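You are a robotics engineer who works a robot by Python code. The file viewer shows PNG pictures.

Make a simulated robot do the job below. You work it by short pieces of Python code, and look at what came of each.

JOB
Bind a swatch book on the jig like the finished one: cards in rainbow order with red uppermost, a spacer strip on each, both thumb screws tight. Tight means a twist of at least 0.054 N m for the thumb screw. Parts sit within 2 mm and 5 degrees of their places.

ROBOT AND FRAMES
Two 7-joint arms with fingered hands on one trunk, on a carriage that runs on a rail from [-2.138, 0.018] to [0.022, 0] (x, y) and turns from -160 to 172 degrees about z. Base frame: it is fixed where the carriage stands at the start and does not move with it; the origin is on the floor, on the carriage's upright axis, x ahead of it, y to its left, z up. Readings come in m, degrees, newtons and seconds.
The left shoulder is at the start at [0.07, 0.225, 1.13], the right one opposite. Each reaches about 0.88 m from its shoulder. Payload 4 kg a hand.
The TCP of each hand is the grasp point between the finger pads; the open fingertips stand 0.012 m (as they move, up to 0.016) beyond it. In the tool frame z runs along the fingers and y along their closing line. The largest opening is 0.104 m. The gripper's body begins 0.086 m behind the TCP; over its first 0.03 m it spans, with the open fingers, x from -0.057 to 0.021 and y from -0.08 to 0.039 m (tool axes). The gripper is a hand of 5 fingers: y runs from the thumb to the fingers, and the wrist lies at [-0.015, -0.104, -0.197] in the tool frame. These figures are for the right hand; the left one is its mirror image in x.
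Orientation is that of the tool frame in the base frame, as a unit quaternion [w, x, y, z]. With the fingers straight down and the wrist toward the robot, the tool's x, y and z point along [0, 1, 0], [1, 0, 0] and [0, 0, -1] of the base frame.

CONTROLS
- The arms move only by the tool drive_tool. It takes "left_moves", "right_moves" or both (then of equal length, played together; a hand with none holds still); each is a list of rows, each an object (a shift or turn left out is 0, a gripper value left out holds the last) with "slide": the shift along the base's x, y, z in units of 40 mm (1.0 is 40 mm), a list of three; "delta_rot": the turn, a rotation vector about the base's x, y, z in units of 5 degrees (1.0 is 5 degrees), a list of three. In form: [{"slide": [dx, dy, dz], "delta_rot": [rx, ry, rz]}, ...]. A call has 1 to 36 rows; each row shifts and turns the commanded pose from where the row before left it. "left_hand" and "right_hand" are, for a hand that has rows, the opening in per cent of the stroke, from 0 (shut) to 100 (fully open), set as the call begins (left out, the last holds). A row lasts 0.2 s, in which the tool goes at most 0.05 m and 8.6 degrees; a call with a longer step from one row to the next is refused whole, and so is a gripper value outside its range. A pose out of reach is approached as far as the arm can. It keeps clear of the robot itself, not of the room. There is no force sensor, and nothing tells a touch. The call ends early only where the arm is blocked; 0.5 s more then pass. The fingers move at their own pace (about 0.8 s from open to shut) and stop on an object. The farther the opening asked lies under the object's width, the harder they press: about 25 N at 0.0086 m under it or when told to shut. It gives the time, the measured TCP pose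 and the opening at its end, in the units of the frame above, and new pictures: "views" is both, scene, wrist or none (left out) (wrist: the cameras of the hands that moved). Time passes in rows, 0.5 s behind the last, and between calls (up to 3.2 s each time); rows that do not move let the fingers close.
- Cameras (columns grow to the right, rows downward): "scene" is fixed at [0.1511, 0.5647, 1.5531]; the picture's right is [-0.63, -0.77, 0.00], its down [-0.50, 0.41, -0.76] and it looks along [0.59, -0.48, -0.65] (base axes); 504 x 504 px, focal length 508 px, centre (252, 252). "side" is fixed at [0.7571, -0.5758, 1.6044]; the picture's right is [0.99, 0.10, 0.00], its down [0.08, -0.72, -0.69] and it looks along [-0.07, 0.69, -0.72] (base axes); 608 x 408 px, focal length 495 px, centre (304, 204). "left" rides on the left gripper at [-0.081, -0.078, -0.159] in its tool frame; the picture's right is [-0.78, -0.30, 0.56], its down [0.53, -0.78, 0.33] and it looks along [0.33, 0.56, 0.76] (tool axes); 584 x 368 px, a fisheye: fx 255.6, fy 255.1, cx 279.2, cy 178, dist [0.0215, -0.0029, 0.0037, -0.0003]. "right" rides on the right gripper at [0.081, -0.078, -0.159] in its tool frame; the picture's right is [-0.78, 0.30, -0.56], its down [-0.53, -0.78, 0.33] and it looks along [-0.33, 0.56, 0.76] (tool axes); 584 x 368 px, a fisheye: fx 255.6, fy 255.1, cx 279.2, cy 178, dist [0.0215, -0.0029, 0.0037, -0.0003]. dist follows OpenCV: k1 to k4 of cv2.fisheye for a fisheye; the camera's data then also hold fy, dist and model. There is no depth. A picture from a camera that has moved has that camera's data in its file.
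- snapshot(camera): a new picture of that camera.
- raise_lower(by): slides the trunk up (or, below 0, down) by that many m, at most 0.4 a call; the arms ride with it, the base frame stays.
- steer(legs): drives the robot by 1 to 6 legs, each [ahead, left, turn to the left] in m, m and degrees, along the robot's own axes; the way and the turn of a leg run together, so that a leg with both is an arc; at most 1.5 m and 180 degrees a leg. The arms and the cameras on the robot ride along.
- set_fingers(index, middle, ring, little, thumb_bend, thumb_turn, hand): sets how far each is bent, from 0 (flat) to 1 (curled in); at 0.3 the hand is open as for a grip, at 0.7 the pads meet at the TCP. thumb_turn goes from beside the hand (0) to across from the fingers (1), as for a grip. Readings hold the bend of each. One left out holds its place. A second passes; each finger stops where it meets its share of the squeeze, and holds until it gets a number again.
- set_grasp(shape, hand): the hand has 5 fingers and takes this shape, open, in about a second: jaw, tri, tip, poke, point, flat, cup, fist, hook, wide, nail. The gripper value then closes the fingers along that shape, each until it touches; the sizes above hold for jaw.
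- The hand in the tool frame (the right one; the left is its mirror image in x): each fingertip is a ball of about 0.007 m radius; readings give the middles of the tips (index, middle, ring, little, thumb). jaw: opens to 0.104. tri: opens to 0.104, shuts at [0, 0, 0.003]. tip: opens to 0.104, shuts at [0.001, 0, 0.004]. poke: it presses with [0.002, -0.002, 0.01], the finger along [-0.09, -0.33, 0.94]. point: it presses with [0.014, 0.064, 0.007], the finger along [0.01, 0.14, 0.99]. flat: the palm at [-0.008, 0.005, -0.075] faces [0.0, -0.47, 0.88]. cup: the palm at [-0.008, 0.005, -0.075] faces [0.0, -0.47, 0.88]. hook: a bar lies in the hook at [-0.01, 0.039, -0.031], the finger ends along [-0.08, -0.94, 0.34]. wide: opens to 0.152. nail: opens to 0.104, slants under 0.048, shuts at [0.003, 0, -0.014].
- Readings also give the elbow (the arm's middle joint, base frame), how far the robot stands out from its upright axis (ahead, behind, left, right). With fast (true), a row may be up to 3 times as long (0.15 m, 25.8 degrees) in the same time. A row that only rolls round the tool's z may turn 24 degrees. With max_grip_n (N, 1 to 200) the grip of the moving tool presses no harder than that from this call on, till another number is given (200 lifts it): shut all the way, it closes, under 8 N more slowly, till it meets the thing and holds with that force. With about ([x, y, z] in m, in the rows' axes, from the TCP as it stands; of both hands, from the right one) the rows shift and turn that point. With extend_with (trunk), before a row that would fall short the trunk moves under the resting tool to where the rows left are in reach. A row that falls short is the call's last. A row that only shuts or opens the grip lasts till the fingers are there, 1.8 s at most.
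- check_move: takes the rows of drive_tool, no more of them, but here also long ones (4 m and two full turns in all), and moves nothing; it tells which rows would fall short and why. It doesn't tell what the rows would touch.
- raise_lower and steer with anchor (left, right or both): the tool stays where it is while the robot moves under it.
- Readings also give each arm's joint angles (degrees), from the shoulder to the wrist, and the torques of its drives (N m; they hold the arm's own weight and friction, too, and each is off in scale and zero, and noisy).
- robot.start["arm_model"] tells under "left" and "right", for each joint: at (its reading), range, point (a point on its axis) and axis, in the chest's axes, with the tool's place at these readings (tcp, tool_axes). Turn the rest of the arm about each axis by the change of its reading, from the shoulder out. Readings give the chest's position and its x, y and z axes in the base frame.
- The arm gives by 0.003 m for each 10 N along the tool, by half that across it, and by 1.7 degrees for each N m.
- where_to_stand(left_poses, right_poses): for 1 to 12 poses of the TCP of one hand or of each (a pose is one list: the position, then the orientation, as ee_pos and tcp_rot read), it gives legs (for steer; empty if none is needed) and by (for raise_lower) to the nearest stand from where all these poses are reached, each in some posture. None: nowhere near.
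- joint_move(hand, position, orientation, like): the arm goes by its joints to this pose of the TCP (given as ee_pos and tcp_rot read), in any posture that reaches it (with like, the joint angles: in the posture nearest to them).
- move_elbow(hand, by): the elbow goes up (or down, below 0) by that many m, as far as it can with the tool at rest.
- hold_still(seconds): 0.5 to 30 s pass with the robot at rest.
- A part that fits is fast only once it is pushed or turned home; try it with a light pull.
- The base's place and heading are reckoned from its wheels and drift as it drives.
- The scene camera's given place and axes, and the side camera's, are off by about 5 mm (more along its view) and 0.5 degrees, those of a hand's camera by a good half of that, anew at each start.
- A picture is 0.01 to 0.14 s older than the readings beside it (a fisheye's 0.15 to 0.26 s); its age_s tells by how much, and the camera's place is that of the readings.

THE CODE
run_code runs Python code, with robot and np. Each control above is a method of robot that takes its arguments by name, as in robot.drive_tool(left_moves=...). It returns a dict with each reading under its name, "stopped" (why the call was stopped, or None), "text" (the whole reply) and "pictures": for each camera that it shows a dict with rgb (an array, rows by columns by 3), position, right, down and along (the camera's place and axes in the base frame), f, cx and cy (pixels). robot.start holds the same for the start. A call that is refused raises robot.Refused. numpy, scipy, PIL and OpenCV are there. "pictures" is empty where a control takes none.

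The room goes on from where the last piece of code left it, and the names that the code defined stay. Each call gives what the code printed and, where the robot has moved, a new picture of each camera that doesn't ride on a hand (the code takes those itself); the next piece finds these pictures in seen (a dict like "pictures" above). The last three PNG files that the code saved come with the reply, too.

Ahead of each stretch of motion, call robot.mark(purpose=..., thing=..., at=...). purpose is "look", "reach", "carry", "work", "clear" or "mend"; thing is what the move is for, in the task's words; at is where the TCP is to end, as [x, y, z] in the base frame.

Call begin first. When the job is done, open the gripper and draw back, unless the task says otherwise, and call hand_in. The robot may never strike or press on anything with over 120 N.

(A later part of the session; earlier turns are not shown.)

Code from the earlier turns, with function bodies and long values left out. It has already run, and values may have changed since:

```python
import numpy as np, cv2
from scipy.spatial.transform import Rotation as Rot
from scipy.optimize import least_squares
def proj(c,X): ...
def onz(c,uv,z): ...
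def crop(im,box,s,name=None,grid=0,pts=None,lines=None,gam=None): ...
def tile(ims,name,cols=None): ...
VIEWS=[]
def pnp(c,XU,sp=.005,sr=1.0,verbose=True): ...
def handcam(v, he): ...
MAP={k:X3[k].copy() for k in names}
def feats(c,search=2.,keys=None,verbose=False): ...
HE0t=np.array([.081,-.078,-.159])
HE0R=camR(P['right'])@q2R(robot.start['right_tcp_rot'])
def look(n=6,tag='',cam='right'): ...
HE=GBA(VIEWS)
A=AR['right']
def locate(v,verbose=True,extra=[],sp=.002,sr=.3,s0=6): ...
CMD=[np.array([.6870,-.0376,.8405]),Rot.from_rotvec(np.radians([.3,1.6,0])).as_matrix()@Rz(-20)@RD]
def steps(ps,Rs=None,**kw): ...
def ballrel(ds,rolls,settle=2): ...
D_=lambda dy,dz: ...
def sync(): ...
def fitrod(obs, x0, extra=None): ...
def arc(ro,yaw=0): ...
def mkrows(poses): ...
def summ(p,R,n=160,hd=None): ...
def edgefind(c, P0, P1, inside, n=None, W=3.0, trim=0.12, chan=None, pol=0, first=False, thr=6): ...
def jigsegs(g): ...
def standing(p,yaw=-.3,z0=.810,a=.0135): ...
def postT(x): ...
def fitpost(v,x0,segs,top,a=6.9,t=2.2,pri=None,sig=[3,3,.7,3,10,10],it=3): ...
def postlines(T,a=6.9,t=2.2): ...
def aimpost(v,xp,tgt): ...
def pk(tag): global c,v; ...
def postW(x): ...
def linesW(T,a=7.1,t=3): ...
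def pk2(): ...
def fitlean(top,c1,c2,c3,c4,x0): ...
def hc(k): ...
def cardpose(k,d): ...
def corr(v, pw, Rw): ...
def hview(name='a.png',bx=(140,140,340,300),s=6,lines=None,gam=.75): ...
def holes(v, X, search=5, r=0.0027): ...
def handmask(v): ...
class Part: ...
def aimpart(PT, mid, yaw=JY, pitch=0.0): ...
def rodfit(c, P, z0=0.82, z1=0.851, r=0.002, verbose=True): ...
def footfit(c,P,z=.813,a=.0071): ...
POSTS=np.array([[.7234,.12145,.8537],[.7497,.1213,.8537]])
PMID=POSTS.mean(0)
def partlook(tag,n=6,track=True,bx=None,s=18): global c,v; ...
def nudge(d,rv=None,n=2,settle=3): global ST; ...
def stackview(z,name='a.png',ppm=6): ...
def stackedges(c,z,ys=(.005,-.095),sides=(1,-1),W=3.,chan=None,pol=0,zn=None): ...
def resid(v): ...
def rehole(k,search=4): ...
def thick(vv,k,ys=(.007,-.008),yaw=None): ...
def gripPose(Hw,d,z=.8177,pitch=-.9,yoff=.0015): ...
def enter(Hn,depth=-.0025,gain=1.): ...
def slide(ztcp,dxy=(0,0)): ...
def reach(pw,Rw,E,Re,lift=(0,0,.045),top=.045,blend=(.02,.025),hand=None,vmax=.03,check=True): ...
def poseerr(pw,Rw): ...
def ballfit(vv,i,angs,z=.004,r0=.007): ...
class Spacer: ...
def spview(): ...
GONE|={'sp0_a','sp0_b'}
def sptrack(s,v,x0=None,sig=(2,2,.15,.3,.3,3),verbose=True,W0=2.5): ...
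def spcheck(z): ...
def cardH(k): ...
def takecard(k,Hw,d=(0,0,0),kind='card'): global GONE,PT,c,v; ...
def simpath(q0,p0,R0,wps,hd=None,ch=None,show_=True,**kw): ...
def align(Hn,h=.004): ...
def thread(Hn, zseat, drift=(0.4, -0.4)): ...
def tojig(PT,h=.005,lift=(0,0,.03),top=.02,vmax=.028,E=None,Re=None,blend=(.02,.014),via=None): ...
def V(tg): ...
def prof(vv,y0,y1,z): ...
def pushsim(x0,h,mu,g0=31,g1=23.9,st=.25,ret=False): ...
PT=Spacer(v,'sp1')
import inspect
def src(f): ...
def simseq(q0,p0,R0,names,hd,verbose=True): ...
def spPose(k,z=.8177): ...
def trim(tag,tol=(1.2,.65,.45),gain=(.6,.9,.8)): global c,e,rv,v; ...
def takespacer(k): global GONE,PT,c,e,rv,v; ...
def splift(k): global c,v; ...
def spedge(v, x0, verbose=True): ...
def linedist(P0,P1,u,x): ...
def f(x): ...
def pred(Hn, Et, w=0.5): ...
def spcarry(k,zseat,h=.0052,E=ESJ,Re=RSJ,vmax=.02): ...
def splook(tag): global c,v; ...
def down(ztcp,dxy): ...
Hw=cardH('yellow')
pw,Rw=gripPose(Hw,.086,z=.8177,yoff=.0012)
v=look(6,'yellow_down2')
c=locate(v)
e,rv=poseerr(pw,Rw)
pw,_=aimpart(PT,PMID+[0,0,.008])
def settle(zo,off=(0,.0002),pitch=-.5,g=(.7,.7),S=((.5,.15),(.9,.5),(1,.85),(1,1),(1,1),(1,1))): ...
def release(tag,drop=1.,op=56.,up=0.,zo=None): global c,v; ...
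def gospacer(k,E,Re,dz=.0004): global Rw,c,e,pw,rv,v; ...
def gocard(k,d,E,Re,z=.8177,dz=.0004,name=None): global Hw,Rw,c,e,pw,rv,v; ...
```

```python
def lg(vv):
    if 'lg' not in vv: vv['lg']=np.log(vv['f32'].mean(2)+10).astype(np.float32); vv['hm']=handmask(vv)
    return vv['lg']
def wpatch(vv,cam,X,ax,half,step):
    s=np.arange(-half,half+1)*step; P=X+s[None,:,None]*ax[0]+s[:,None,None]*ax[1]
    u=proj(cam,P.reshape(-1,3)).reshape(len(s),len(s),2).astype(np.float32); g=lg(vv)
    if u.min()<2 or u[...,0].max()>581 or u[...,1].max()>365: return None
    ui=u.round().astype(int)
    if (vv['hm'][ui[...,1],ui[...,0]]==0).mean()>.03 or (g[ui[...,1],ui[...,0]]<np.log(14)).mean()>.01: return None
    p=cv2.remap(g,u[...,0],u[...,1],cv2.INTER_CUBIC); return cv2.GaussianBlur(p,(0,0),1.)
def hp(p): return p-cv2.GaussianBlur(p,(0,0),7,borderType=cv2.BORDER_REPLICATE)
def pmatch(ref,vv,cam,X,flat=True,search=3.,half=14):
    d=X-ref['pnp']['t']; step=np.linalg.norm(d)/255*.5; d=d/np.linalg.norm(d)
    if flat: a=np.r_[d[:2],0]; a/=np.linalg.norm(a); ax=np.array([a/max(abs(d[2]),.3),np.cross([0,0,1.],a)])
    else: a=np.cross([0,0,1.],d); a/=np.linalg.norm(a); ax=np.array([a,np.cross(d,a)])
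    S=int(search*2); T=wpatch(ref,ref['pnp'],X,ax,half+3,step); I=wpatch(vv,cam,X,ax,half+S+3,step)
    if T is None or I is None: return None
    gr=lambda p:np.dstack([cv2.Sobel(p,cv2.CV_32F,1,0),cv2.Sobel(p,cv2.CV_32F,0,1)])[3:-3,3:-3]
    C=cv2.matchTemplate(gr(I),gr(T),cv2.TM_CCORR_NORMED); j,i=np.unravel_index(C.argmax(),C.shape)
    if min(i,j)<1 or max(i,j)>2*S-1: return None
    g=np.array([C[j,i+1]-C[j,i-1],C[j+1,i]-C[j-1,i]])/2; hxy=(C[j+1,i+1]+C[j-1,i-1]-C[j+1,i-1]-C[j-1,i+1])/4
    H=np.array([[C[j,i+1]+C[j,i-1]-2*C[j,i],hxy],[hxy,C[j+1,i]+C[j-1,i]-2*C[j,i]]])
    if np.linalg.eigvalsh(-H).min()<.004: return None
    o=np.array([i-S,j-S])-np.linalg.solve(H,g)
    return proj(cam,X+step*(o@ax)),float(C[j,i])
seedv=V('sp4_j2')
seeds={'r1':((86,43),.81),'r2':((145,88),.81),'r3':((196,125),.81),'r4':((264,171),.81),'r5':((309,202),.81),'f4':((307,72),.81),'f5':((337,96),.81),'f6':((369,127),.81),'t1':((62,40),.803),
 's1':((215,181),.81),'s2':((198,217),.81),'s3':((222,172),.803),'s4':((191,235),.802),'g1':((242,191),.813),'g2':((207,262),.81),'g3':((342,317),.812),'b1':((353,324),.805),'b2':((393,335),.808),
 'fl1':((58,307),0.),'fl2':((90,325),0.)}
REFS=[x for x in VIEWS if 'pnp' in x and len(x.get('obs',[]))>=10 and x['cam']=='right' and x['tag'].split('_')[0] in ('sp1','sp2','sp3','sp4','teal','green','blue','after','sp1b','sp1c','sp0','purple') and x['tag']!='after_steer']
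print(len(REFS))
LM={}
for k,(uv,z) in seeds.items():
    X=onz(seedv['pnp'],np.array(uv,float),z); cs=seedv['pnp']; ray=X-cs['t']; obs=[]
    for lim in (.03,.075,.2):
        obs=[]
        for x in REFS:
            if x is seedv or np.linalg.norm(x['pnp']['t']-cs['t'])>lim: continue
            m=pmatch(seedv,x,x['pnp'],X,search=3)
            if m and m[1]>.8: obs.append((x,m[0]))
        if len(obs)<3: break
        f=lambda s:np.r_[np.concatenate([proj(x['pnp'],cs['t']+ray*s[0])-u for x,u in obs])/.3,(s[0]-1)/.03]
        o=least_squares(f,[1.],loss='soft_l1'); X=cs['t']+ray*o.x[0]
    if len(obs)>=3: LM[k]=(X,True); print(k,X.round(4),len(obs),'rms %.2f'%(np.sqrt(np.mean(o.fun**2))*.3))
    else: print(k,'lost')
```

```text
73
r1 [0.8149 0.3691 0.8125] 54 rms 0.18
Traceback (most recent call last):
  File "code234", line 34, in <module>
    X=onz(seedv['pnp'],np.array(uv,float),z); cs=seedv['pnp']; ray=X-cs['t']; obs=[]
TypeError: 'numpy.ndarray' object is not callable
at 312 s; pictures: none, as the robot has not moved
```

```python
import types,dis
def allnames(co):
    s={i.argval for i in dis.get_instructions(co) if i.opname=='LOAD_GLOBAL'}
    for k_ in co.co_consts:
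        if isinstance(k_,types.CodeType): s|=allnames(k_)
    return s
users={}
for n_,f_ in list(globals().items()):
    if isinstance(f_,types.FunctionType) and f_.__globals__ is globals():
        for g_ in allnames(f_.__code__): users.setdefault(g_,[]).append(n_)
for g_ in ('ray','lg','hp','LM','REFS','seeds','obs','cs','X','lim','m','o','f','ims','ct','ER','UR','xs','pred','down','settle','trim','B0','TG','seq','users'): print(g_,users.get(g_))
dis.dis(onz); dis.dis(proj)
```

```text
ray ['onz', 'tri', 'f', 'ballfit']
lg ['wpatch']
hp None
LM None
REFS None
seeds None
obs ['f']
cs ['f']
X None
lim None
m None
o None
f None
ims None
ct ['linedist']
ER None
UR None
xs None
pred None
down None
settle None
trim ['takespacer']
B0 None
TG ['simseq']
seq None
users None
 28           RESUME                   0

 29           LOAD_GLOBAL              1 (ray + NULL)
              LOAD_FAST_LOAD_FAST      1 (c, uv)
              CALL                     2
              STORE_FAST_LOAD_FAST    48 (d, c)
              LOAD_CONST               1 ('t')
              BINARY_SUBSCR
              LOAD_FAST_LOAD_FAST     50 (d, z)
              LOAD_FAST                0 (c)
              LOAD_CONST               1 ('t')
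              BINARY_SUBSCR
              LOAD_CONST               2 (2)
              BINARY_SUBSCR
              BINARY_OP               10 (-)
              LOAD_FAST                3 (d)
              LOAD_CONST               3 ((Ellipsis, 2))
              BINARY_SUBSCR
              BINARY_OP               11 (/)
              LOAD_CONST               4 ((Ellipsis, None))
              BINARY_SUBSCR
              BINARY_OP                5 (*)
              BINARY_OP                0 (+)
              RETURN_VALUE
 12           RESUME                   0

 13           LOAD_GLOBAL              0 (np)
              LOAD_ATTR                2 (asarray)
              PUSH_NULL
              LOAD_FAST                1 (X)
              LOAD_GLOBAL              4 (float)
              CALL                     2
              STORE_FAST_LOAD_FAST    17 (X, X)
              LOAD_FAST                0 (c)
              LOAD_CONST               1 ('t')
              BINARY_SUBSCR
              BINARY_OP               10 (-)
              LOAD_FAST                0 (c)
              LOAD_CONST               2 ('R')
              BINARY_SUBSCR
              LOAD_ATTR                6 (T)
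              BINARY_OP                4 (@)
              STORE_FAST               2 (Y)

 14           LOAD_FAST                0 (c)
              LOAD_CONST               3 ('dist')
              BINARY_SUBSCR
              POP_JUMP_IF_NOT_NONE    67 (to L1)

 15           LOAD_GLOBAL              0 (np)
              LOAD_ATTR                8 (stack)
              PUSH_NULL
              LOAD_FAST                0 (c)
              LOAD_CONST               4 ('f')
              BINARY_SUBSCR
              LOAD_FAST                2 (Y)
              LOAD_CONST               5 ((Ellipsis, 0))
              BINARY_SUBSCR
              BINARY_OP                5 (*)
              LOAD_FAST                2 (Y)
              LOAD_CONST               6 ((Ellipsis, 2))
              BINARY_SUBSCR
              BINARY_OP               11 (/)
              LOAD_FAST                0 (c)
              LOAD_CONST               7 ('cx')
              BINARY_SUBSCR
              BINARY_OP                0 (+)
              LOAD_FAST                0 (c)
              LOAD_CONST               8 ('fy')
              BINARY_SUBSCR
              LOAD_FAST                2 (Y)
              LOAD_CONST               9 ((Ellipsis, 1))
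              BINARY_SUBSCR
              BINARY_OP                5 (*)
              LOAD_FAST                2 (Y)
              LOAD_CONST               6 ((Ellipsis, 2))
              BINARY_SUBSCR
              BINARY_OP               11 (/)
              LOAD_FAST                0 (c)
              LOAD_CONST              10 ('cy')
              BINARY_SUBSCR
              BINARY_OP                0 (+)
              BUILD_LIST               2
              LOAD_CONST              11 (-1)
              CALL                     2
              RETURN_VALUE

 16   L1:     LOAD_GLOBAL              0 (np)
              LOAD_ATTR               10 (hypot)
              PUSH_NULL
              LOAD_FAST                2 (Y)
              LOAD_CONST               5 ((Ellipsis, 0))
              BINARY_SUBSCR
              LOAD_FAST                2 (Y)
              LOAD_CONST               9 ((Ellipsis, 1))
              BINARY_SUBSCR
              CALL                     2
              LOAD_CONST              12 (1e-12)
              BINARY_OP                0 (+)
              STORE_FAST               3 (r)
              LOAD_GLOBAL              0 (np)
              LOAD_ATTR               12 (arctan2)
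              PUSH_NULL
              LOAD_FAST_LOAD_FAST     50 (r, Y)
              LOAD_CONST               6 ((Ellipsis, 2))
              BINARY_SUBSCR
              CALL                     2
              STORE_FAST_LOAD_FAST    64 (th, c)
              LOAD_CONST               3 ('dist')
              BINARY_SUBSCR
              STORE_FAST_LOAD_FAST    84 (k, th)
              LOAD_FAST                4 (th)
              BINARY_OP                5 (*)
              STORE_FAST               6 (t2)

 17           LOAD_FAST                4 (th)
              LOAD_CONST              13 (1)
              LOAD_FAST_LOAD_FAST    101 (t2, k)
              LOAD_CONST              14 (0)
              BINARY_SUBSCR
              LOAD_FAST_LOAD_FAST    101 (t2, k)
              LOAD_CONST              13 (1)
              BINARY_SUBSCR
              LOAD_FAST_LOAD_FAST    101 (t2, k)
              LOAD_CONST              15 (2)
              BINARY_SUBSCR
              LOAD_FAST_LOAD_FAST    101 (t2, k)
              LOAD_CONST              16 (3)
              BINARY_SUBSCR
              BINARY_OP                5 (*)
              BINARY_OP                0 (+)
              BINARY_OP                5 (*)
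              BINARY_OP                0 (+)
              BINARY_OP                5 (*)
              BINARY_OP                0 (+)
              BINARY_OP                5 (*)
              BINARY_OP                0 (+)
              BINARY_OP                5 (*)
              STORE_FAST               7 (td)

 18           LOAD_GLOBAL              0 (np)
              LOAD_ATTR                8 (stack)
              PUSH_NULL
              LOAD_FAST                0 (c)
              LOAD_CONST               4 ('f')
              BINARY_SUBSCR
              LOAD_FAST                7 (td)
              BINARY_OP                5 (*)
              LOAD_FAST                2 (Y)
              LOAD_CONST               5 ((Ellipsis, 0))
              BINARY_SUBSCR
              BINARY_OP                5 (*)
              LOAD_FAST                3 (r)
              BINARY_OP               11 (/)
              LOAD_FAST                0 (c)
              LOAD_CONST               7 ('cx')
              BINARY_SUBSCR
              BINARY_OP                0 (+)
              LOAD_FAST                0 (c)
              LOAD_CONST               8 ('fy')
              BINARY_SUBSCR
              LOAD_FAST                7 (td)
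              BINARY_OP                5 (*)
              LOAD_FAST                2 (Y)
              LOAD_CONST               9 ((Ellipsis, 1))
              BINARY_SUBSCR
              BINARY_OP                5 (*)
              LOAD_FAST                3 (r)
              BINARY_OP               11 (/)
              LOAD_FAST                0 (c)
              LOAD_CONST              10 ('cy')
              BINARY_SUBSCR
              BINARY_OP                0 (+)
              BUILD_LIST               2
              LOAD_CONST              11 (-1)
              CALL                     2
              RETURN_VALUE
at 312 s; pictures: none, as the robot has not moved
```

```python
def ray(c,uv):
    uv=np.asarray(uv,float); x=(uv[...,0]-c['cx'])/c['f']; y=(uv[...,1]-c['cy'])/c['fy']
    if c['dist'] is None: Y=np.stack([x,y,np.ones_like(x)],-1)
    else:
        td=np.hypot(x,y)+1e-12; th=td.copy(); k=c['dist']
        for _ in range(12): t2=th*th; th=td/(1+t2*(k[0]+t2*(k[1]+t2*(k[2]+t2*k[3]))))
        Y=np.stack([np.sin(th)*x/td,np.sin(th)*y/td,np.cos(th)],-1)
    d=Y@c['R']; return d/np.linalg.norm(d,axis=-1,keepdims=True)
print(onz(seedv['pnp'],proj(seedv['pnp'],MAP['sp6_a']),MAP['sp6_a'][2])-MAP['sp6_a'])
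def seedlm(k,seedv,uv,z,flat=True,X=None,lims=(.03,.075,.2),refs=None):
    cs=seedv['pnp']; X=onz(cs,np.array(uv,float),z) if X is None else X; rr=X-cs['t']; obs=[]
    for lim in lims:
        obs=[]
        for x in refs or REFS:
            if x is seedv or np.linalg.norm(x['pnp']['t']-cs['t'])>lim: continue
            m=pmatch(seedv,x,x['pnp'],X,flat,search=3)
            if m and m[1]>.8: obs.append((x,m[0]))
        if len(obs)<3: break
        o=least_squares(lambda s:np.r_[np.concatenate([proj(x['pnp'],cs['t']+rr*s[0])-u for x,u in obs])/.3,(s[0]-1)/.03],[1.],loss='soft_l1'); X=cs['t']+rr*o.x[0]
    if len(obs)>=3: LM[k]=(X,flat); print(k,X.round(4),len(obs),'rms %.2f'%(np.sqrt(np.mean(o.fun**2))*.3))
    else: print(k,'lost')
for k_,(uv_,z_) in seeds.items(): seedlm(k_,seedv,uv_,z_)
for k_,uv_ in (('w1',(523,177)),('w2',(530,197)),('w3',(508,200)),('w4',(536,180))):
    d_=ray(seedv['pnp'],uv_); X_=seedv['pnp']['t']+d_*(-.31-seedv['pnp']['t'][1])/d_[1]; seedlm(k_,seedv,uv_,None,False,X_)
```

```text
[ 0. -0.  0.]
r1 [0.8149 0.3691 0.8125] 54 rms 0.18
r2 [0.8112 0.2797 0.8109] 37 rms 0.19
r3 [0.8111 0.2145 0.8082] 41 rms 0.20
r4 lost
r5 lost
f4 [1.0303 0.1277 0.8083] 3 rms 0.06
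f5 lost
f6 lost
t1 [0.8081 0.4032 0.8017] 49 rms 0.14
s1 [0.7697 0.1696 0.8077] 37 rms 0.18
s2 [0.7285 0.1691 0.8124] 36 rms 0.57
s3 [0.7852 0.1669 0.8027] 38 rms 0.22
s4 [0.7141 0.1661 0.8029] 41 rms 0.22
g1 [0.7757 0.1416 0.8088] 18 rms 0.24
g2 [0.6997 0.1428 0.8013] 25 rms 0.28
g3 lost
b1 lost
b2 lost
fl1 [ 0.4341  0.3604 -0.0076] 62 rms 0.35
fl2 [ 0.4366  0.2294 -0.0057] 56 rms 0.30
w1 lost
w2 lost
w3 lost
w4 lost
at 312 s; pictures: none, as the robot has not moved
```

```python
sv=V('green_j2')
for k_,(uv_,z_) in {'r4':((225,144),.81),'f5':((312,77),.81),'f6':((349,108),.81),'g3':((309,304),.812),'b1':((323,313),.805),'b2':((371,328),.808),'b3':((330,290),.81),'ts1':((348,303),.819),'ts2':((369,310),.819)}.items(): seedlm(k_,sv,uv_,z_)
for k_,uv_ in (('w1',(516,161)),('w2',(523,186)),('w3',(500,186)),('w4',(527,158))):
    d_=ray(sv['pnp'],uv_); X_=sv['pnp']['t']+d_*(-.31-sv['pnp']['t'][1])/d_[1]; seedlm(k_,sv,uv_,None,False,X_)
locate0=locate
def lmobs(v,c,nref=3,search=3.,excl=None,thr=.8):
    out={}; cand=sorted([x for x in REFS if x is not v and (excl is None or not x['tag'].startswith(excl))],key=lambda x:np.linalg.norm(x['pnp']['t']-c['t']))[:8]
    for k,(X,flat) in LM.items():
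        U=[]
        for x in cand:
            m=pmatch(x,v,c,X,flat,search=search)
            if m and m[1]>thr: U.append(m[0])
            if len(U)>=nref: break
        if U: out[k]=np.median(U,0)
    return out
def locate(v,verbose=True,sp=.002,sr=.3,s0=6,holes=True,excl=None):
    c0=handcam(v,HE); c=c0
    for s in (s0,2.):
        o=feats(c,s) if holes else {}; XU=[(MAP[k],d['uv'],.7 if k[0]=='j' else .12) for k,d in o.items()]
        L=lmobs(v,c,search=min(s,4),excl=excl); XU+=[(LM[k][0],u,.3 if k[:2] in('fl','ts') or k=='s2' else .2) for k,u in L.items()]
        c,e=pnp(c0,XU,sp=sp,sr=sr,verbose=verbose and s<3) if XU else (c0,None)
    v['obs']=o; v['pnp']=c; v['lm']={k:(u-proj(c,LM[k][0])).round(2).tolist() for k,u in L.items()}
    Rc=HE0R@Rot.from_rotvec(HE[3:]).as_matrix().T
    v['Rtrue']=c['R'].T@Rc; v['ptrue']=c['t']-v['Rtrue']@(HE0t+HE[:3])
    if verbose: print('true tcp',v['ptrue'].round(4),'true-cmd',((v['ptrue']-CMD[0])*1000).round(2),np.degrees(Rot.from_matrix(v['Rtrue']@CMD[1].T).as_rotvec()).round(2),'holes',len(o),'lm',len(L))
    return c
for t_ in ('sp4_j2','sp4_in','sp3_j2','sp2_in','green_j2','green_in','teal_j2','teal_seat','yellow_j1','yellow_rel','sp4_down2','sp3_down2','orange_down'):
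    x_=V(t_); y_=dict(x_); locate(y_,verbose=False,holes=False,excl=t_.split('_')[0])
    print(t_,len(y_['lm']),((y_['ptrue']-x_['ptrue'])*1e3).round(2),np.degrees(Rot.from_matrix(y_['Rtrue']@x_['Rtrue'].T).as_rotvec()).round(2),'max res',max([np.abs(r_).max() for r_ in y_['lm'].values()] or [0]))
```

```text
r4 [0.8108 0.1263 0.8097] 15 rms 0.06
f5 [1.0278 0.061  0.8082] 7 rms 0.08
f6 lost
g3 lost
b1 lost
b2 lost
b3 lost
ts1 lost
ts2 lost
w1 lost
w2 lost
w3 lost
w4 lost
sp4_j2 12 [-0.14  0.29 -0.15] [-0.03 -0.05 -0.05] max res 0.11
sp4_in 12 [-0.21  0.29  0.02] [-0.06 -0.07 -0.07] max res 0.18
sp3_j2 13 [ 0.07 -0.08 -0.17] [0.04 0.   0.05] max res 0.33
sp2_in 13 [-0.   -0.03  0.1 ] [-0.02  0.    0.01] max res 0.29
green_j2 14 [ 0.02  0.01 -0.27] [ 0.03 -0.02 -0.01] max res 0.53
green_in 14 [ 0.13 -0.02 -0.3 ] [ 0.05 -0.01  0.02] max res 0.48
teal_j2 14 [-0.17 -0.14  0.18] [ 0.01  0.02 -0.02] max res 0.23
teal_seat 13 [-0.19  0.04  0.11] [-0.01 -0.02 -0.02] max res 0.19
yellow_j1 11 [-0.45  0.32  0.06] [-0.02 -0.08 -0.08] max res 1.5
yellow_rel 10 [-0.44  0.51 -0.03] [-0.03 -0.07 -0.19] max res 0.66
sp4_down2 4 [ 0.78 -0.41 -0.82] [0.28 0.02 0.2 ] max res 0.15
sp3_down2 4 [ 0.09 -0.23  0.03] [-0.03 -0.05  0.05] max res 0.05
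orange_down 0 [ 0.09 -1.68  2.07] [-0.09 -0.16 -0.01] max res 0
at 312 s; pictures: none, as the robot has not moved
```

```python
EJ=np.array([0.,1.8,-1.2])/1e3; RJ=np.array([0.05,.3,-.05])
pw,_=aimpart(PT,PMID+[0,0,.007]); robot.mark(purpose='carry',thing='orange card',at=[float(pw[0]),float(pw[1]),.848])
r=tojig(PT,h=.007,lift=(0,0,.045),top=.018,vmax=.026)
Hn=partlook('orange_j1'); print(v['lm'])
```

```text
margins [101.  12.  77.  26.  20.  25.  53.] end [  48.  134.  -70.  118. -111.   54.  -99.] elbow [ 0.46 -0.21  1.18] min elbow z 0.96
t 316.0 stopped None tcp [0.7322, 0.0474, 0.8653] rotv [ 0.08 -0.41  0.16] w 0.0438 tri
  q [48.3, 134.4, -69.6, 118.5, -110.2, 54.1, -99.5] elbow [0.461, -0.2178, 1.179] chest [0.0236, 0.0001, 1.0229] base [0.0221, -0.0005, 74.9]
  bend [0.53, 0.54, 1.0, 1.0, 0.54, 1.0] tips [[0.0093, 0.0293, 0.0042], [-0.0097, 0.0289, 0.0022], [-0.025, -0.0062, -0.0615], [-0.036, -0.0059, -0.068], [0.0004, -0.0314, 0.0035]]
  tq [-4.66, 6.67, 9.3, -1.9, -0.69, 0.19, -0.04]
  rows 18 err mm [-2.5 -0.6  1.3] deg [0.16 0.19 0.  ]
pnp n 16 d mm [ 0.84 -0.73 -0.63] deg [0.13 0.1  0.08] rms 0.2
true tcp [0.7323 0.0485 0.8627] true-cmd [-2.43  0.59 -1.27] [0.28 0.34 0.  ] holes 4 lm 12
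track [ 0.57 -1.64 -0.   -0.99  0.01  0.69] sd [0.01 0.02 0.02 0.03 0.03 0.  ] cc 0.976 holes(tool mm) [[72.25, -10.55, 2.07], [71.9, 15.45, 2.01]]
holes-posts mm [[-1.88, -0.67, 7.17], [-2.18, -0.8, 7.35]] mean [-2.03 -0.74  7.26] rot [ 0.24 -0.39 -0.61]
{'r2': [0.03, 0.05], 'r3': [-0.05, -0.03], 's1': [0.19, 0.13], 's2': [0.44, 0.37], 's3': [0.05, 0.13], 's4': [0.03, 0.1], 'g1': [-0.14, -0.24], 'g2': [-0.45, -0.2], 'fl1': [-0.05, 0.05], 'fl2': [-0.04, -0.01], 'r4': [0.03, -0.0], 'f5': [-0.11, 0.05]}
at 316 s; pictures: scene, side, a.png
```

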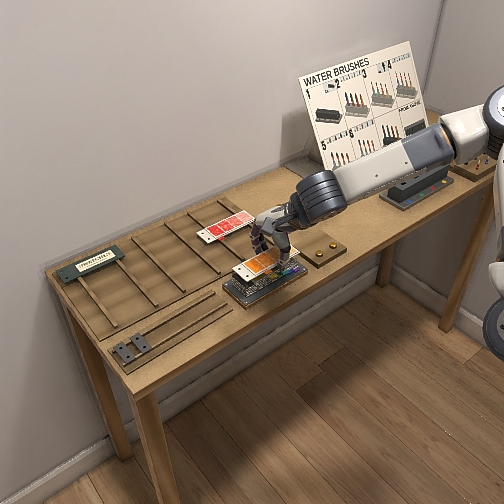

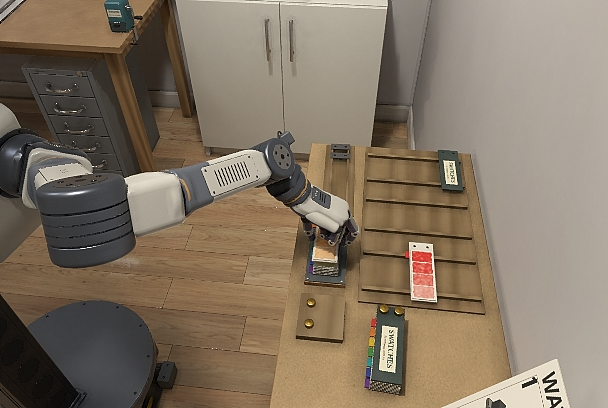

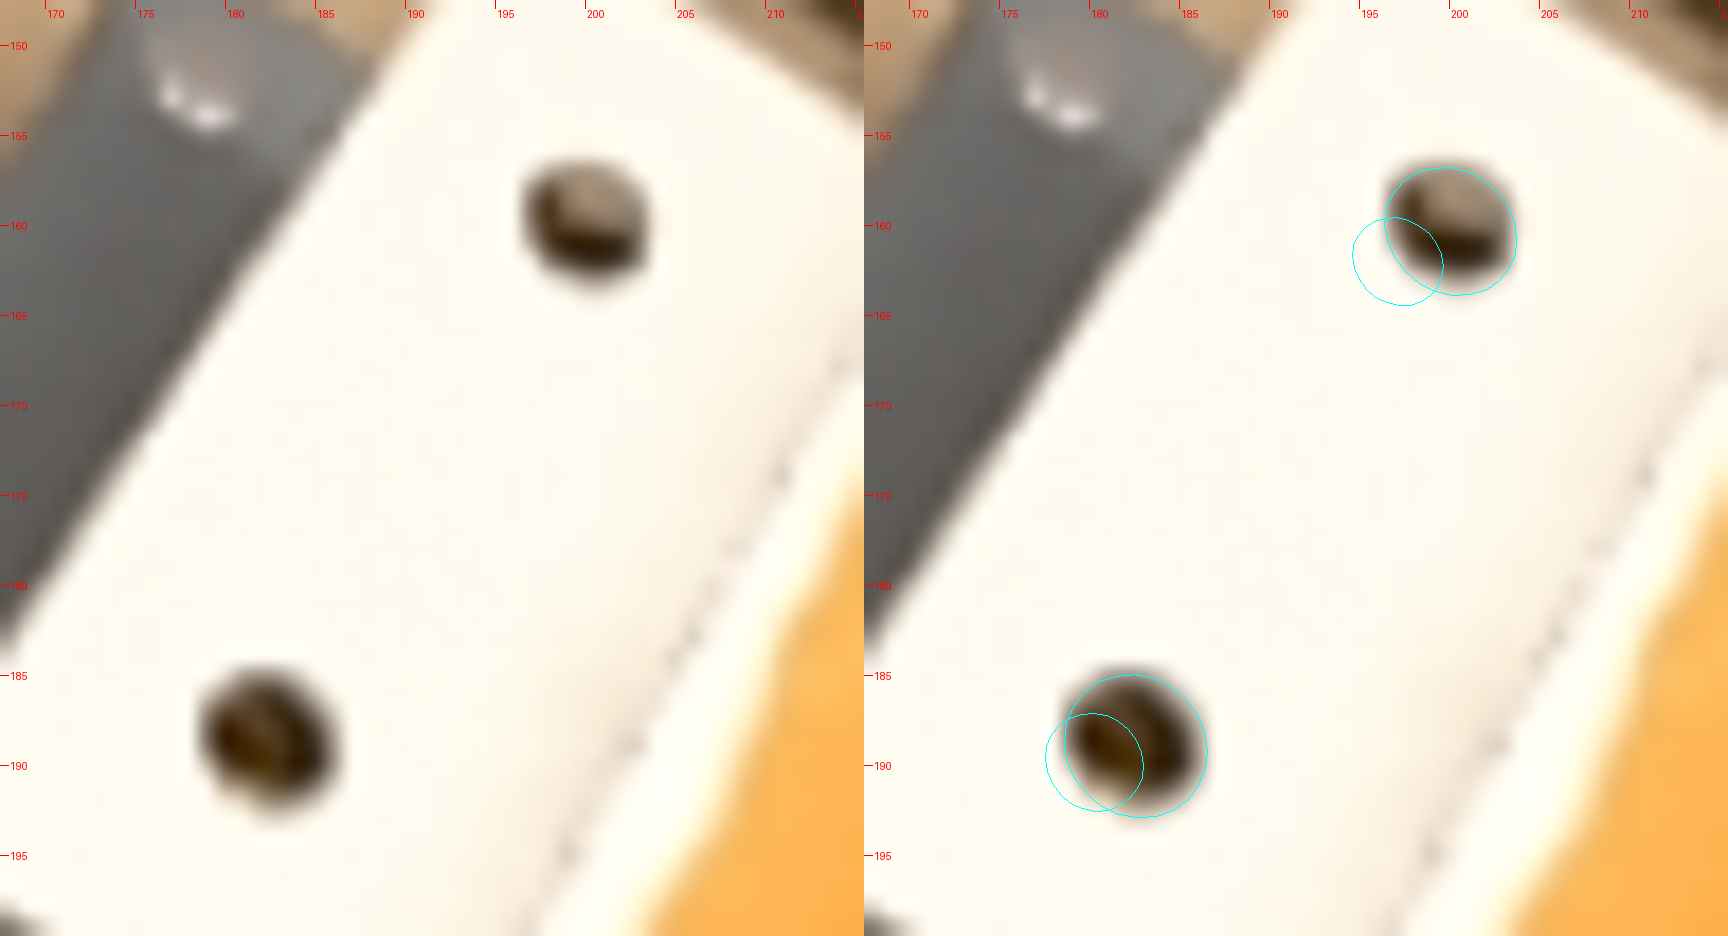

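```python
PT.track(v,x0=PT.x+[.05,.05,.1,.1,.2,.05]); Hn=v['ptrue']+PT.holes()@v['Rtrue'].T; print(((Hn-POSTS)*1e3).round(2))
r=align(pred(Hn,(-1.2,1.6,-1.3),.35)-[0,.0001,0],h=.004)
Hn=partlook('orange_j2')
```

```text
track [ 0.6  -1.69  0.01 -1.04  0.17  0.73] sd [0.02 0.02 0.02 0.04 0.03 0.03] cc 0.977 holes(tool mm) [[72.29, -10.56, 1.89], [71.92, 15.44, 1.8]]
[[-1.89 -0.64  7.36]
 [-2.19 -0.78  7.55]]
t 316.7 stopped None tcp [0.7346, 0.0471, 0.8628] rotv [-0.4  -0.08  0.57] w 0.0437 tri
  q [48.0, 133.8, -69.8, 117.7, -109.9, 53.7, -100.5] elbow [0.4644, -0.2134, 1.1773] chest [0.0235, 0.0, 1.0229] base [0.0221, -0.0005, 74.9]
  bend [0.53, 0.54, 1.0, 1.0, 0.54, 1.0] tips [[0.0093, 0.0293, 0.0042], [-0.0097, 0.0289, 0.0022], [-0.025, -0.0062, -0.0615], [-0.036, -0.0059, -0.068], [0.0004, -0.0314, 0.0035]]
  tq [-3.02, 7.31, 8.97, -1.13, -0.86, 0.12, 0.09]
err [-2.2 -1.3  1.7]
pnp n 16 d mm [ 1.39  0.15 -1.76] deg [-0.04  0.1   0.04] rms 0.24
true tcp [0.7353 0.0489 0.8597] true-cmd [-1.47  0.51 -1.42] [0.23 0.24 0.09] holes 4 lm 12
track [ 0.6  -1.69 -0.04 -1.11  0.09  0.74] sd [0.02 0.02 0.02 0.03 0.03 0.02] cc 0.976 holes(tool mm) [[72.29, -10.53, 1.95], [71.92, 15.46, 1.83]]
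holes-posts mm [[0.6, -0.36, 3.72], [0.3, -0.3, 3.8]] mean [ 0.45 -0.33  3.76] rot [-0.12 -0.18 -0.21]
at 317 s; pictures: scene, side, a.png
```

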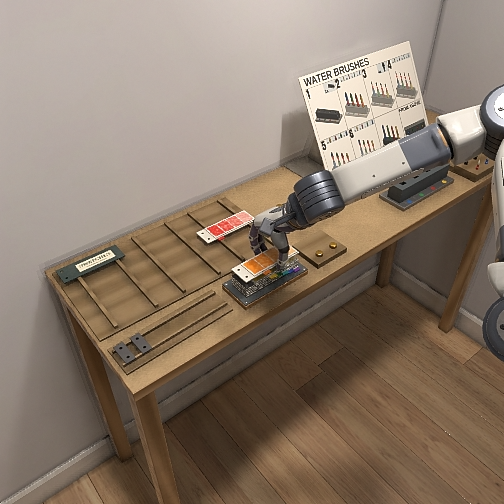

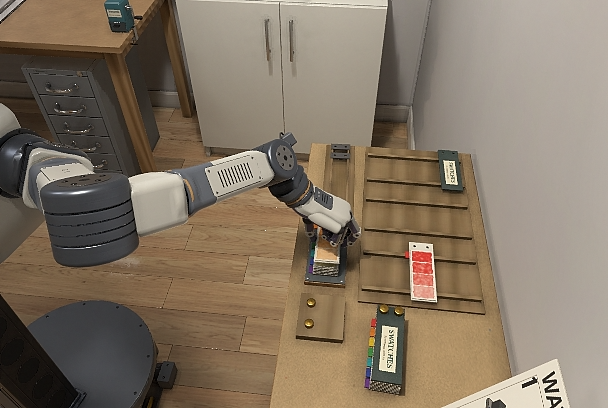

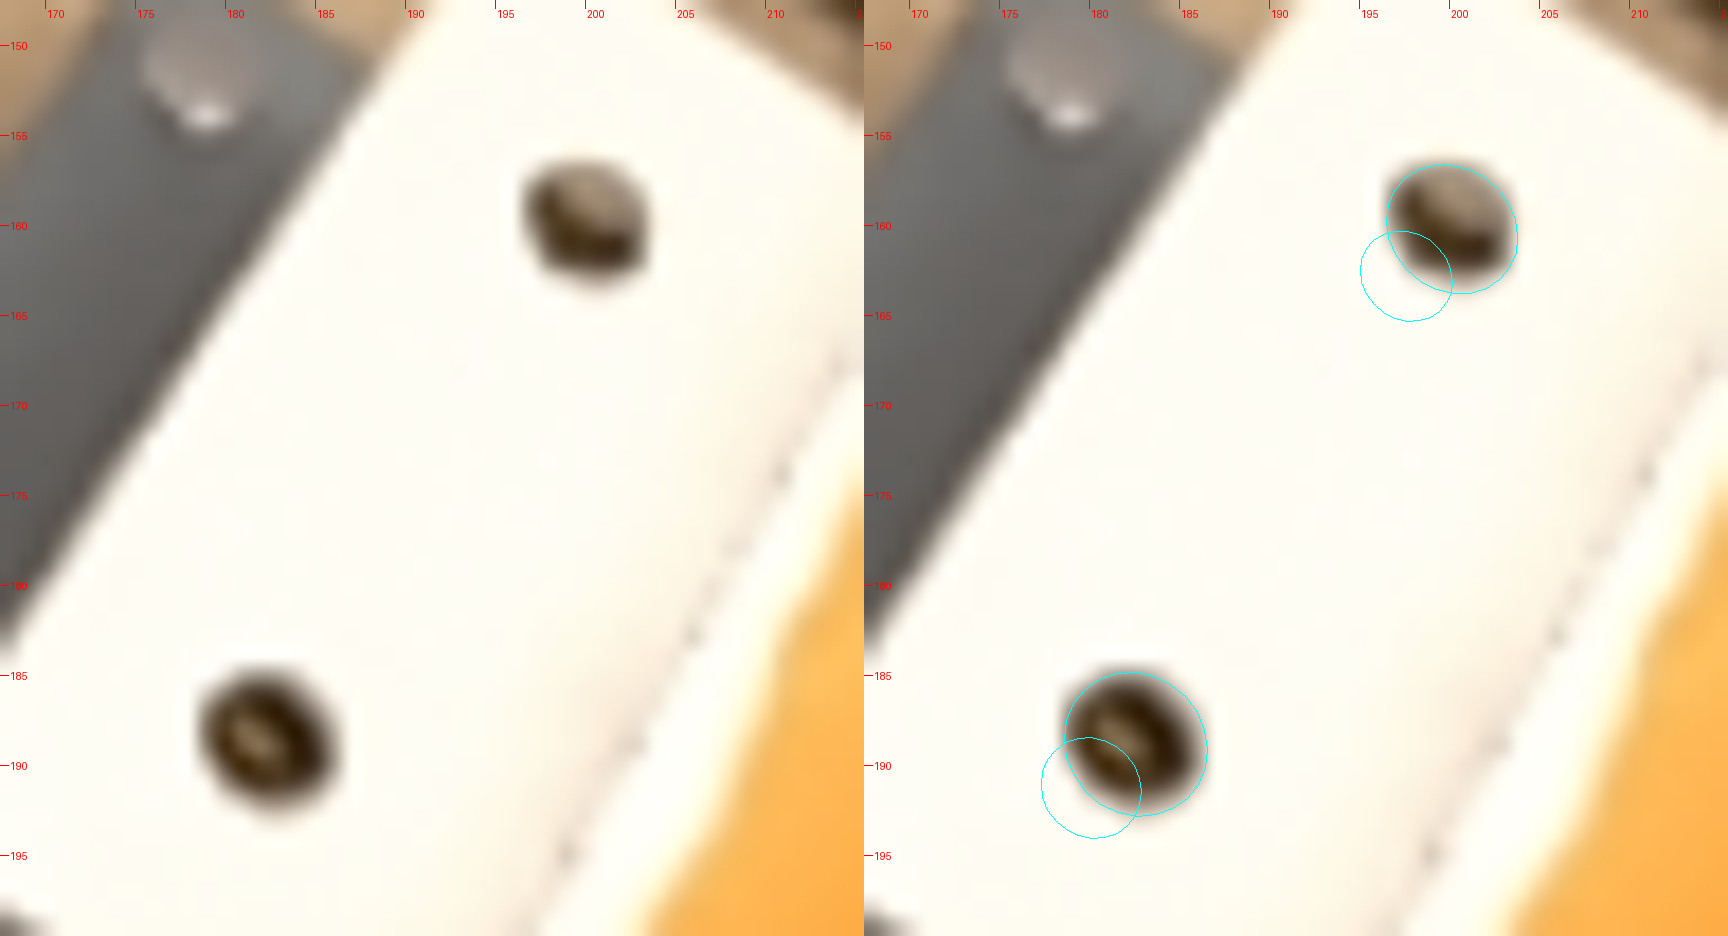

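```python
p=CMD[0]+[-.0005,.0001,0]; r=steps([p+[0,0,-.006*s] for s in (.15,.4,.68,1,1,1)])
Hn=partlook('orange_in')
```

```text
t 318.0 stopped None tcp [0.7355, 0.0486, 0.8539] rotv [-0.4  -0.08  0.57] w 0.0437 tri
  q [47.9, 133.2, -70.6, 117.8, -111.3, 53.3, -99.2] elbow [0.4676, -0.2132, 1.1721] chest [0.0236, 0.0001, 1.0229] base [0.0221, -0.0005, 74.9]
  bend [0.53, 0.54, 1.0, 1.0, 0.54, 1.0] tips [[0.0093, 0.0293, 0.0042], [-0.0097, 0.0289, 0.0022], [-0.025, -0.0062, -0.0615], [-0.036, -0.0059, -0.068], [0.0004, -0.0314, 0.0035]]
  tq [-4.33, 6.24, 8.78, -0.85, -0.7, 0.07, -0.09]
err [-0.8  0.1 -1.2]
pnp n 16 d mm [-0.24  0.64 -1.24] deg [ 0.05  0.09 -0.01] rms 0.24
true tcp [0.7351 0.05   0.8526] true-cmd [-1.15  1.48 -2.47] [0.25 0.2  0.11] holes 4 lm 12
track [ 0.55 -1.68 -0.06 -1.12  0.11  0.76] sd [0.02 0.02 0.03 0.03 0.03 0.03] cc 0.977 holes(tool mm) [[72.24, -10.51, 1.9], [71.86, 15.49, 1.78]]
holes-posts mm [[0.41, 0.66, -3.26], [0.11, 0.72, -3.16]] mean [ 0.26  0.69 -3.21] rot [-0.08 -0.22 -0.19]
at 318 s; pictures: scene, side, a.png
```

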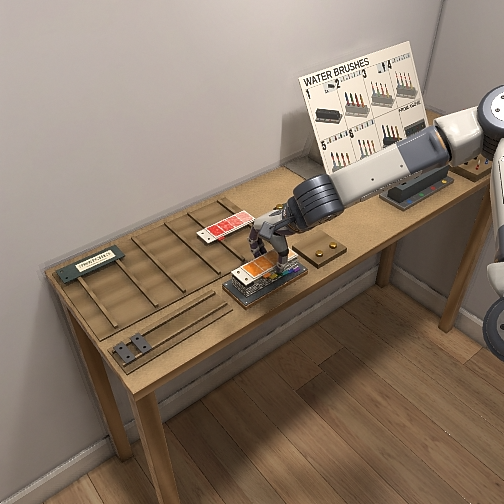

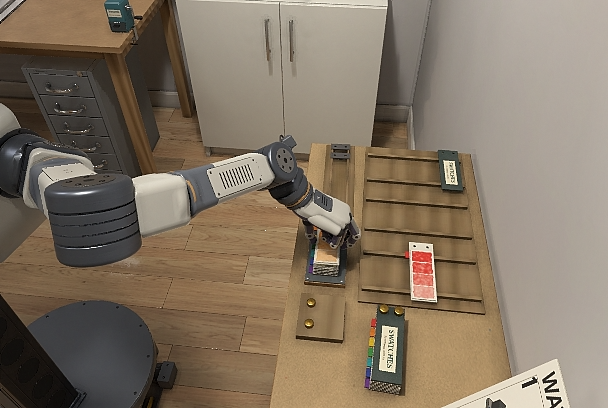

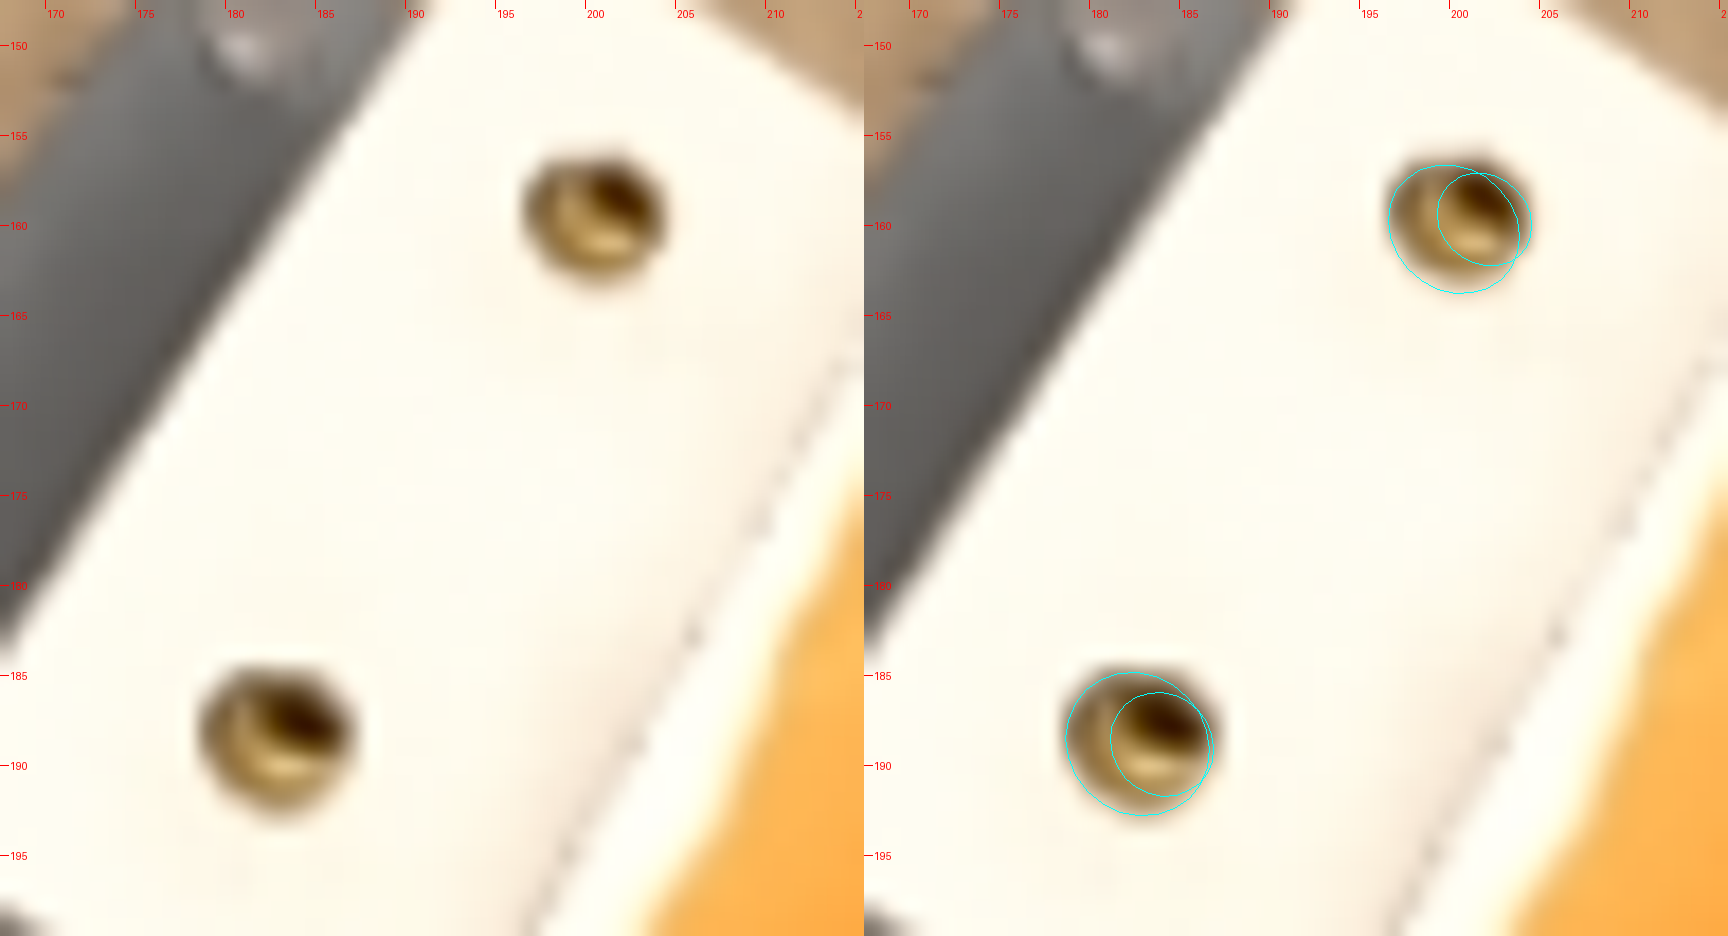

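```python
r=down(v['ptrue'][2]-.0047,(0,-.3))
Hn=partlook('orange_seat',s=10,bx=(150,120,245,210))
if abs(Hn[:,2].mean()-.8459)<.0014:
    robot.mark(purpose='clear',thing='orange card',at=[float(x) for x in v['ptrue']])
    release('orange_rel',zo=.8454); im=stackview(.8454,'b.png')
```

```text
t 319.2 stopped None tcp [0.7359, 0.0472, 0.8507] rotv [-0.4  -0.08  0.57] w 0.0437 tri
  q [47.9, 132.9, -71.4, 117.9, -112.0, 52.8, -98.6] elbow [0.4645, -0.2094, 1.1708] chest [0.0236, 0.0002, 1.0229] base [0.0221, -0.0005, 74.9]
  bend [0.53, 0.54, 1.0, 1.0, 0.54, 1.0] tips [[0.0093, 0.0293, 0.0042], [-0.0097, 0.0289, 0.0022], [-0.025, -0.0062, -0.0615], [-0.036, -0.0059, -0.068], [0.0004, -0.0314, 0.0035]]
  tq [-4.57, 7.13, 9.33, -1.02, -0.86, 0.15, -0.13]
err [-0.4 -1.   0.3]
pnp n 16 d mm [-0.62 -0.35 -0.54] deg [0.08 0.05 0.01] rms 0.28
true tcp [0.735  0.0489 0.848 ] true-cmd [-1.23  0.7  -2.34] [0.27 0.23 0.08] holes 4 lm 12
track [ 0.59 -1.7  -0.05 -1.15  0.08  0.76] sd [0.01 0.02 0.03 0.03 0.04 0.02] cc 0.977 holes(tool mm) [[72.29, -10.53, 1.96], [71.9, 15.47, 1.83]]
holes-posts mm [[0.35, -0.37, -7.86], [0.05, -0.33, -7.76]] mean [ 0.2  -0.35 -7.81] rot [-0.09 -0.23 -0.23]
t 320.6 stopped None tcp [0.7359, 0.0472, 0.8509] rotv [-0.4  -0.08  0.57] w 0.0581 tri
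  q [47.9, 133.0, -71.4, 117.9, -112.0, 52.8, -98.6] elbow [0.4645, -0.2094, 1.1708] chest [0.0236, 0.0001, 1.0229] base [0.0221, -0.0005, 74.9]
  bend [0.48, 0.48, 0.95, 0.96, 0.47, 1.0] tips [[0.0089, 0.0347, 0.0045], [-0.0077, 0.0353, 0.0039], [-0.0253, -0.008, -0.056], [-0.0363, -0.0081, -0.0628], [0.0006, -0.037, 0.0033]]
  tq [-3.79, 7.14, 9.33, -1.55, -0.82, 0.13, 0.0]
err [-0.4 -1.   0.5]
pnp n 16 d mm [-0.59 -0.27 -0.6 ] deg [0.07 0.05 0.02] rms 0.21
true tcp [0.7351 0.049  0.8482] true-cmd [-1.21  0.78 -2.14] [0.26 0.2  0.11] holes 4 lm 12
cc 0.98 origin-posts [ -0.46   0.41 844.12] mid-ref [ -0.53   0.41 844.12] rot [-0.    0.87 -0.07]
at 321 s; pictures: scene, side, a.png, b.png
```

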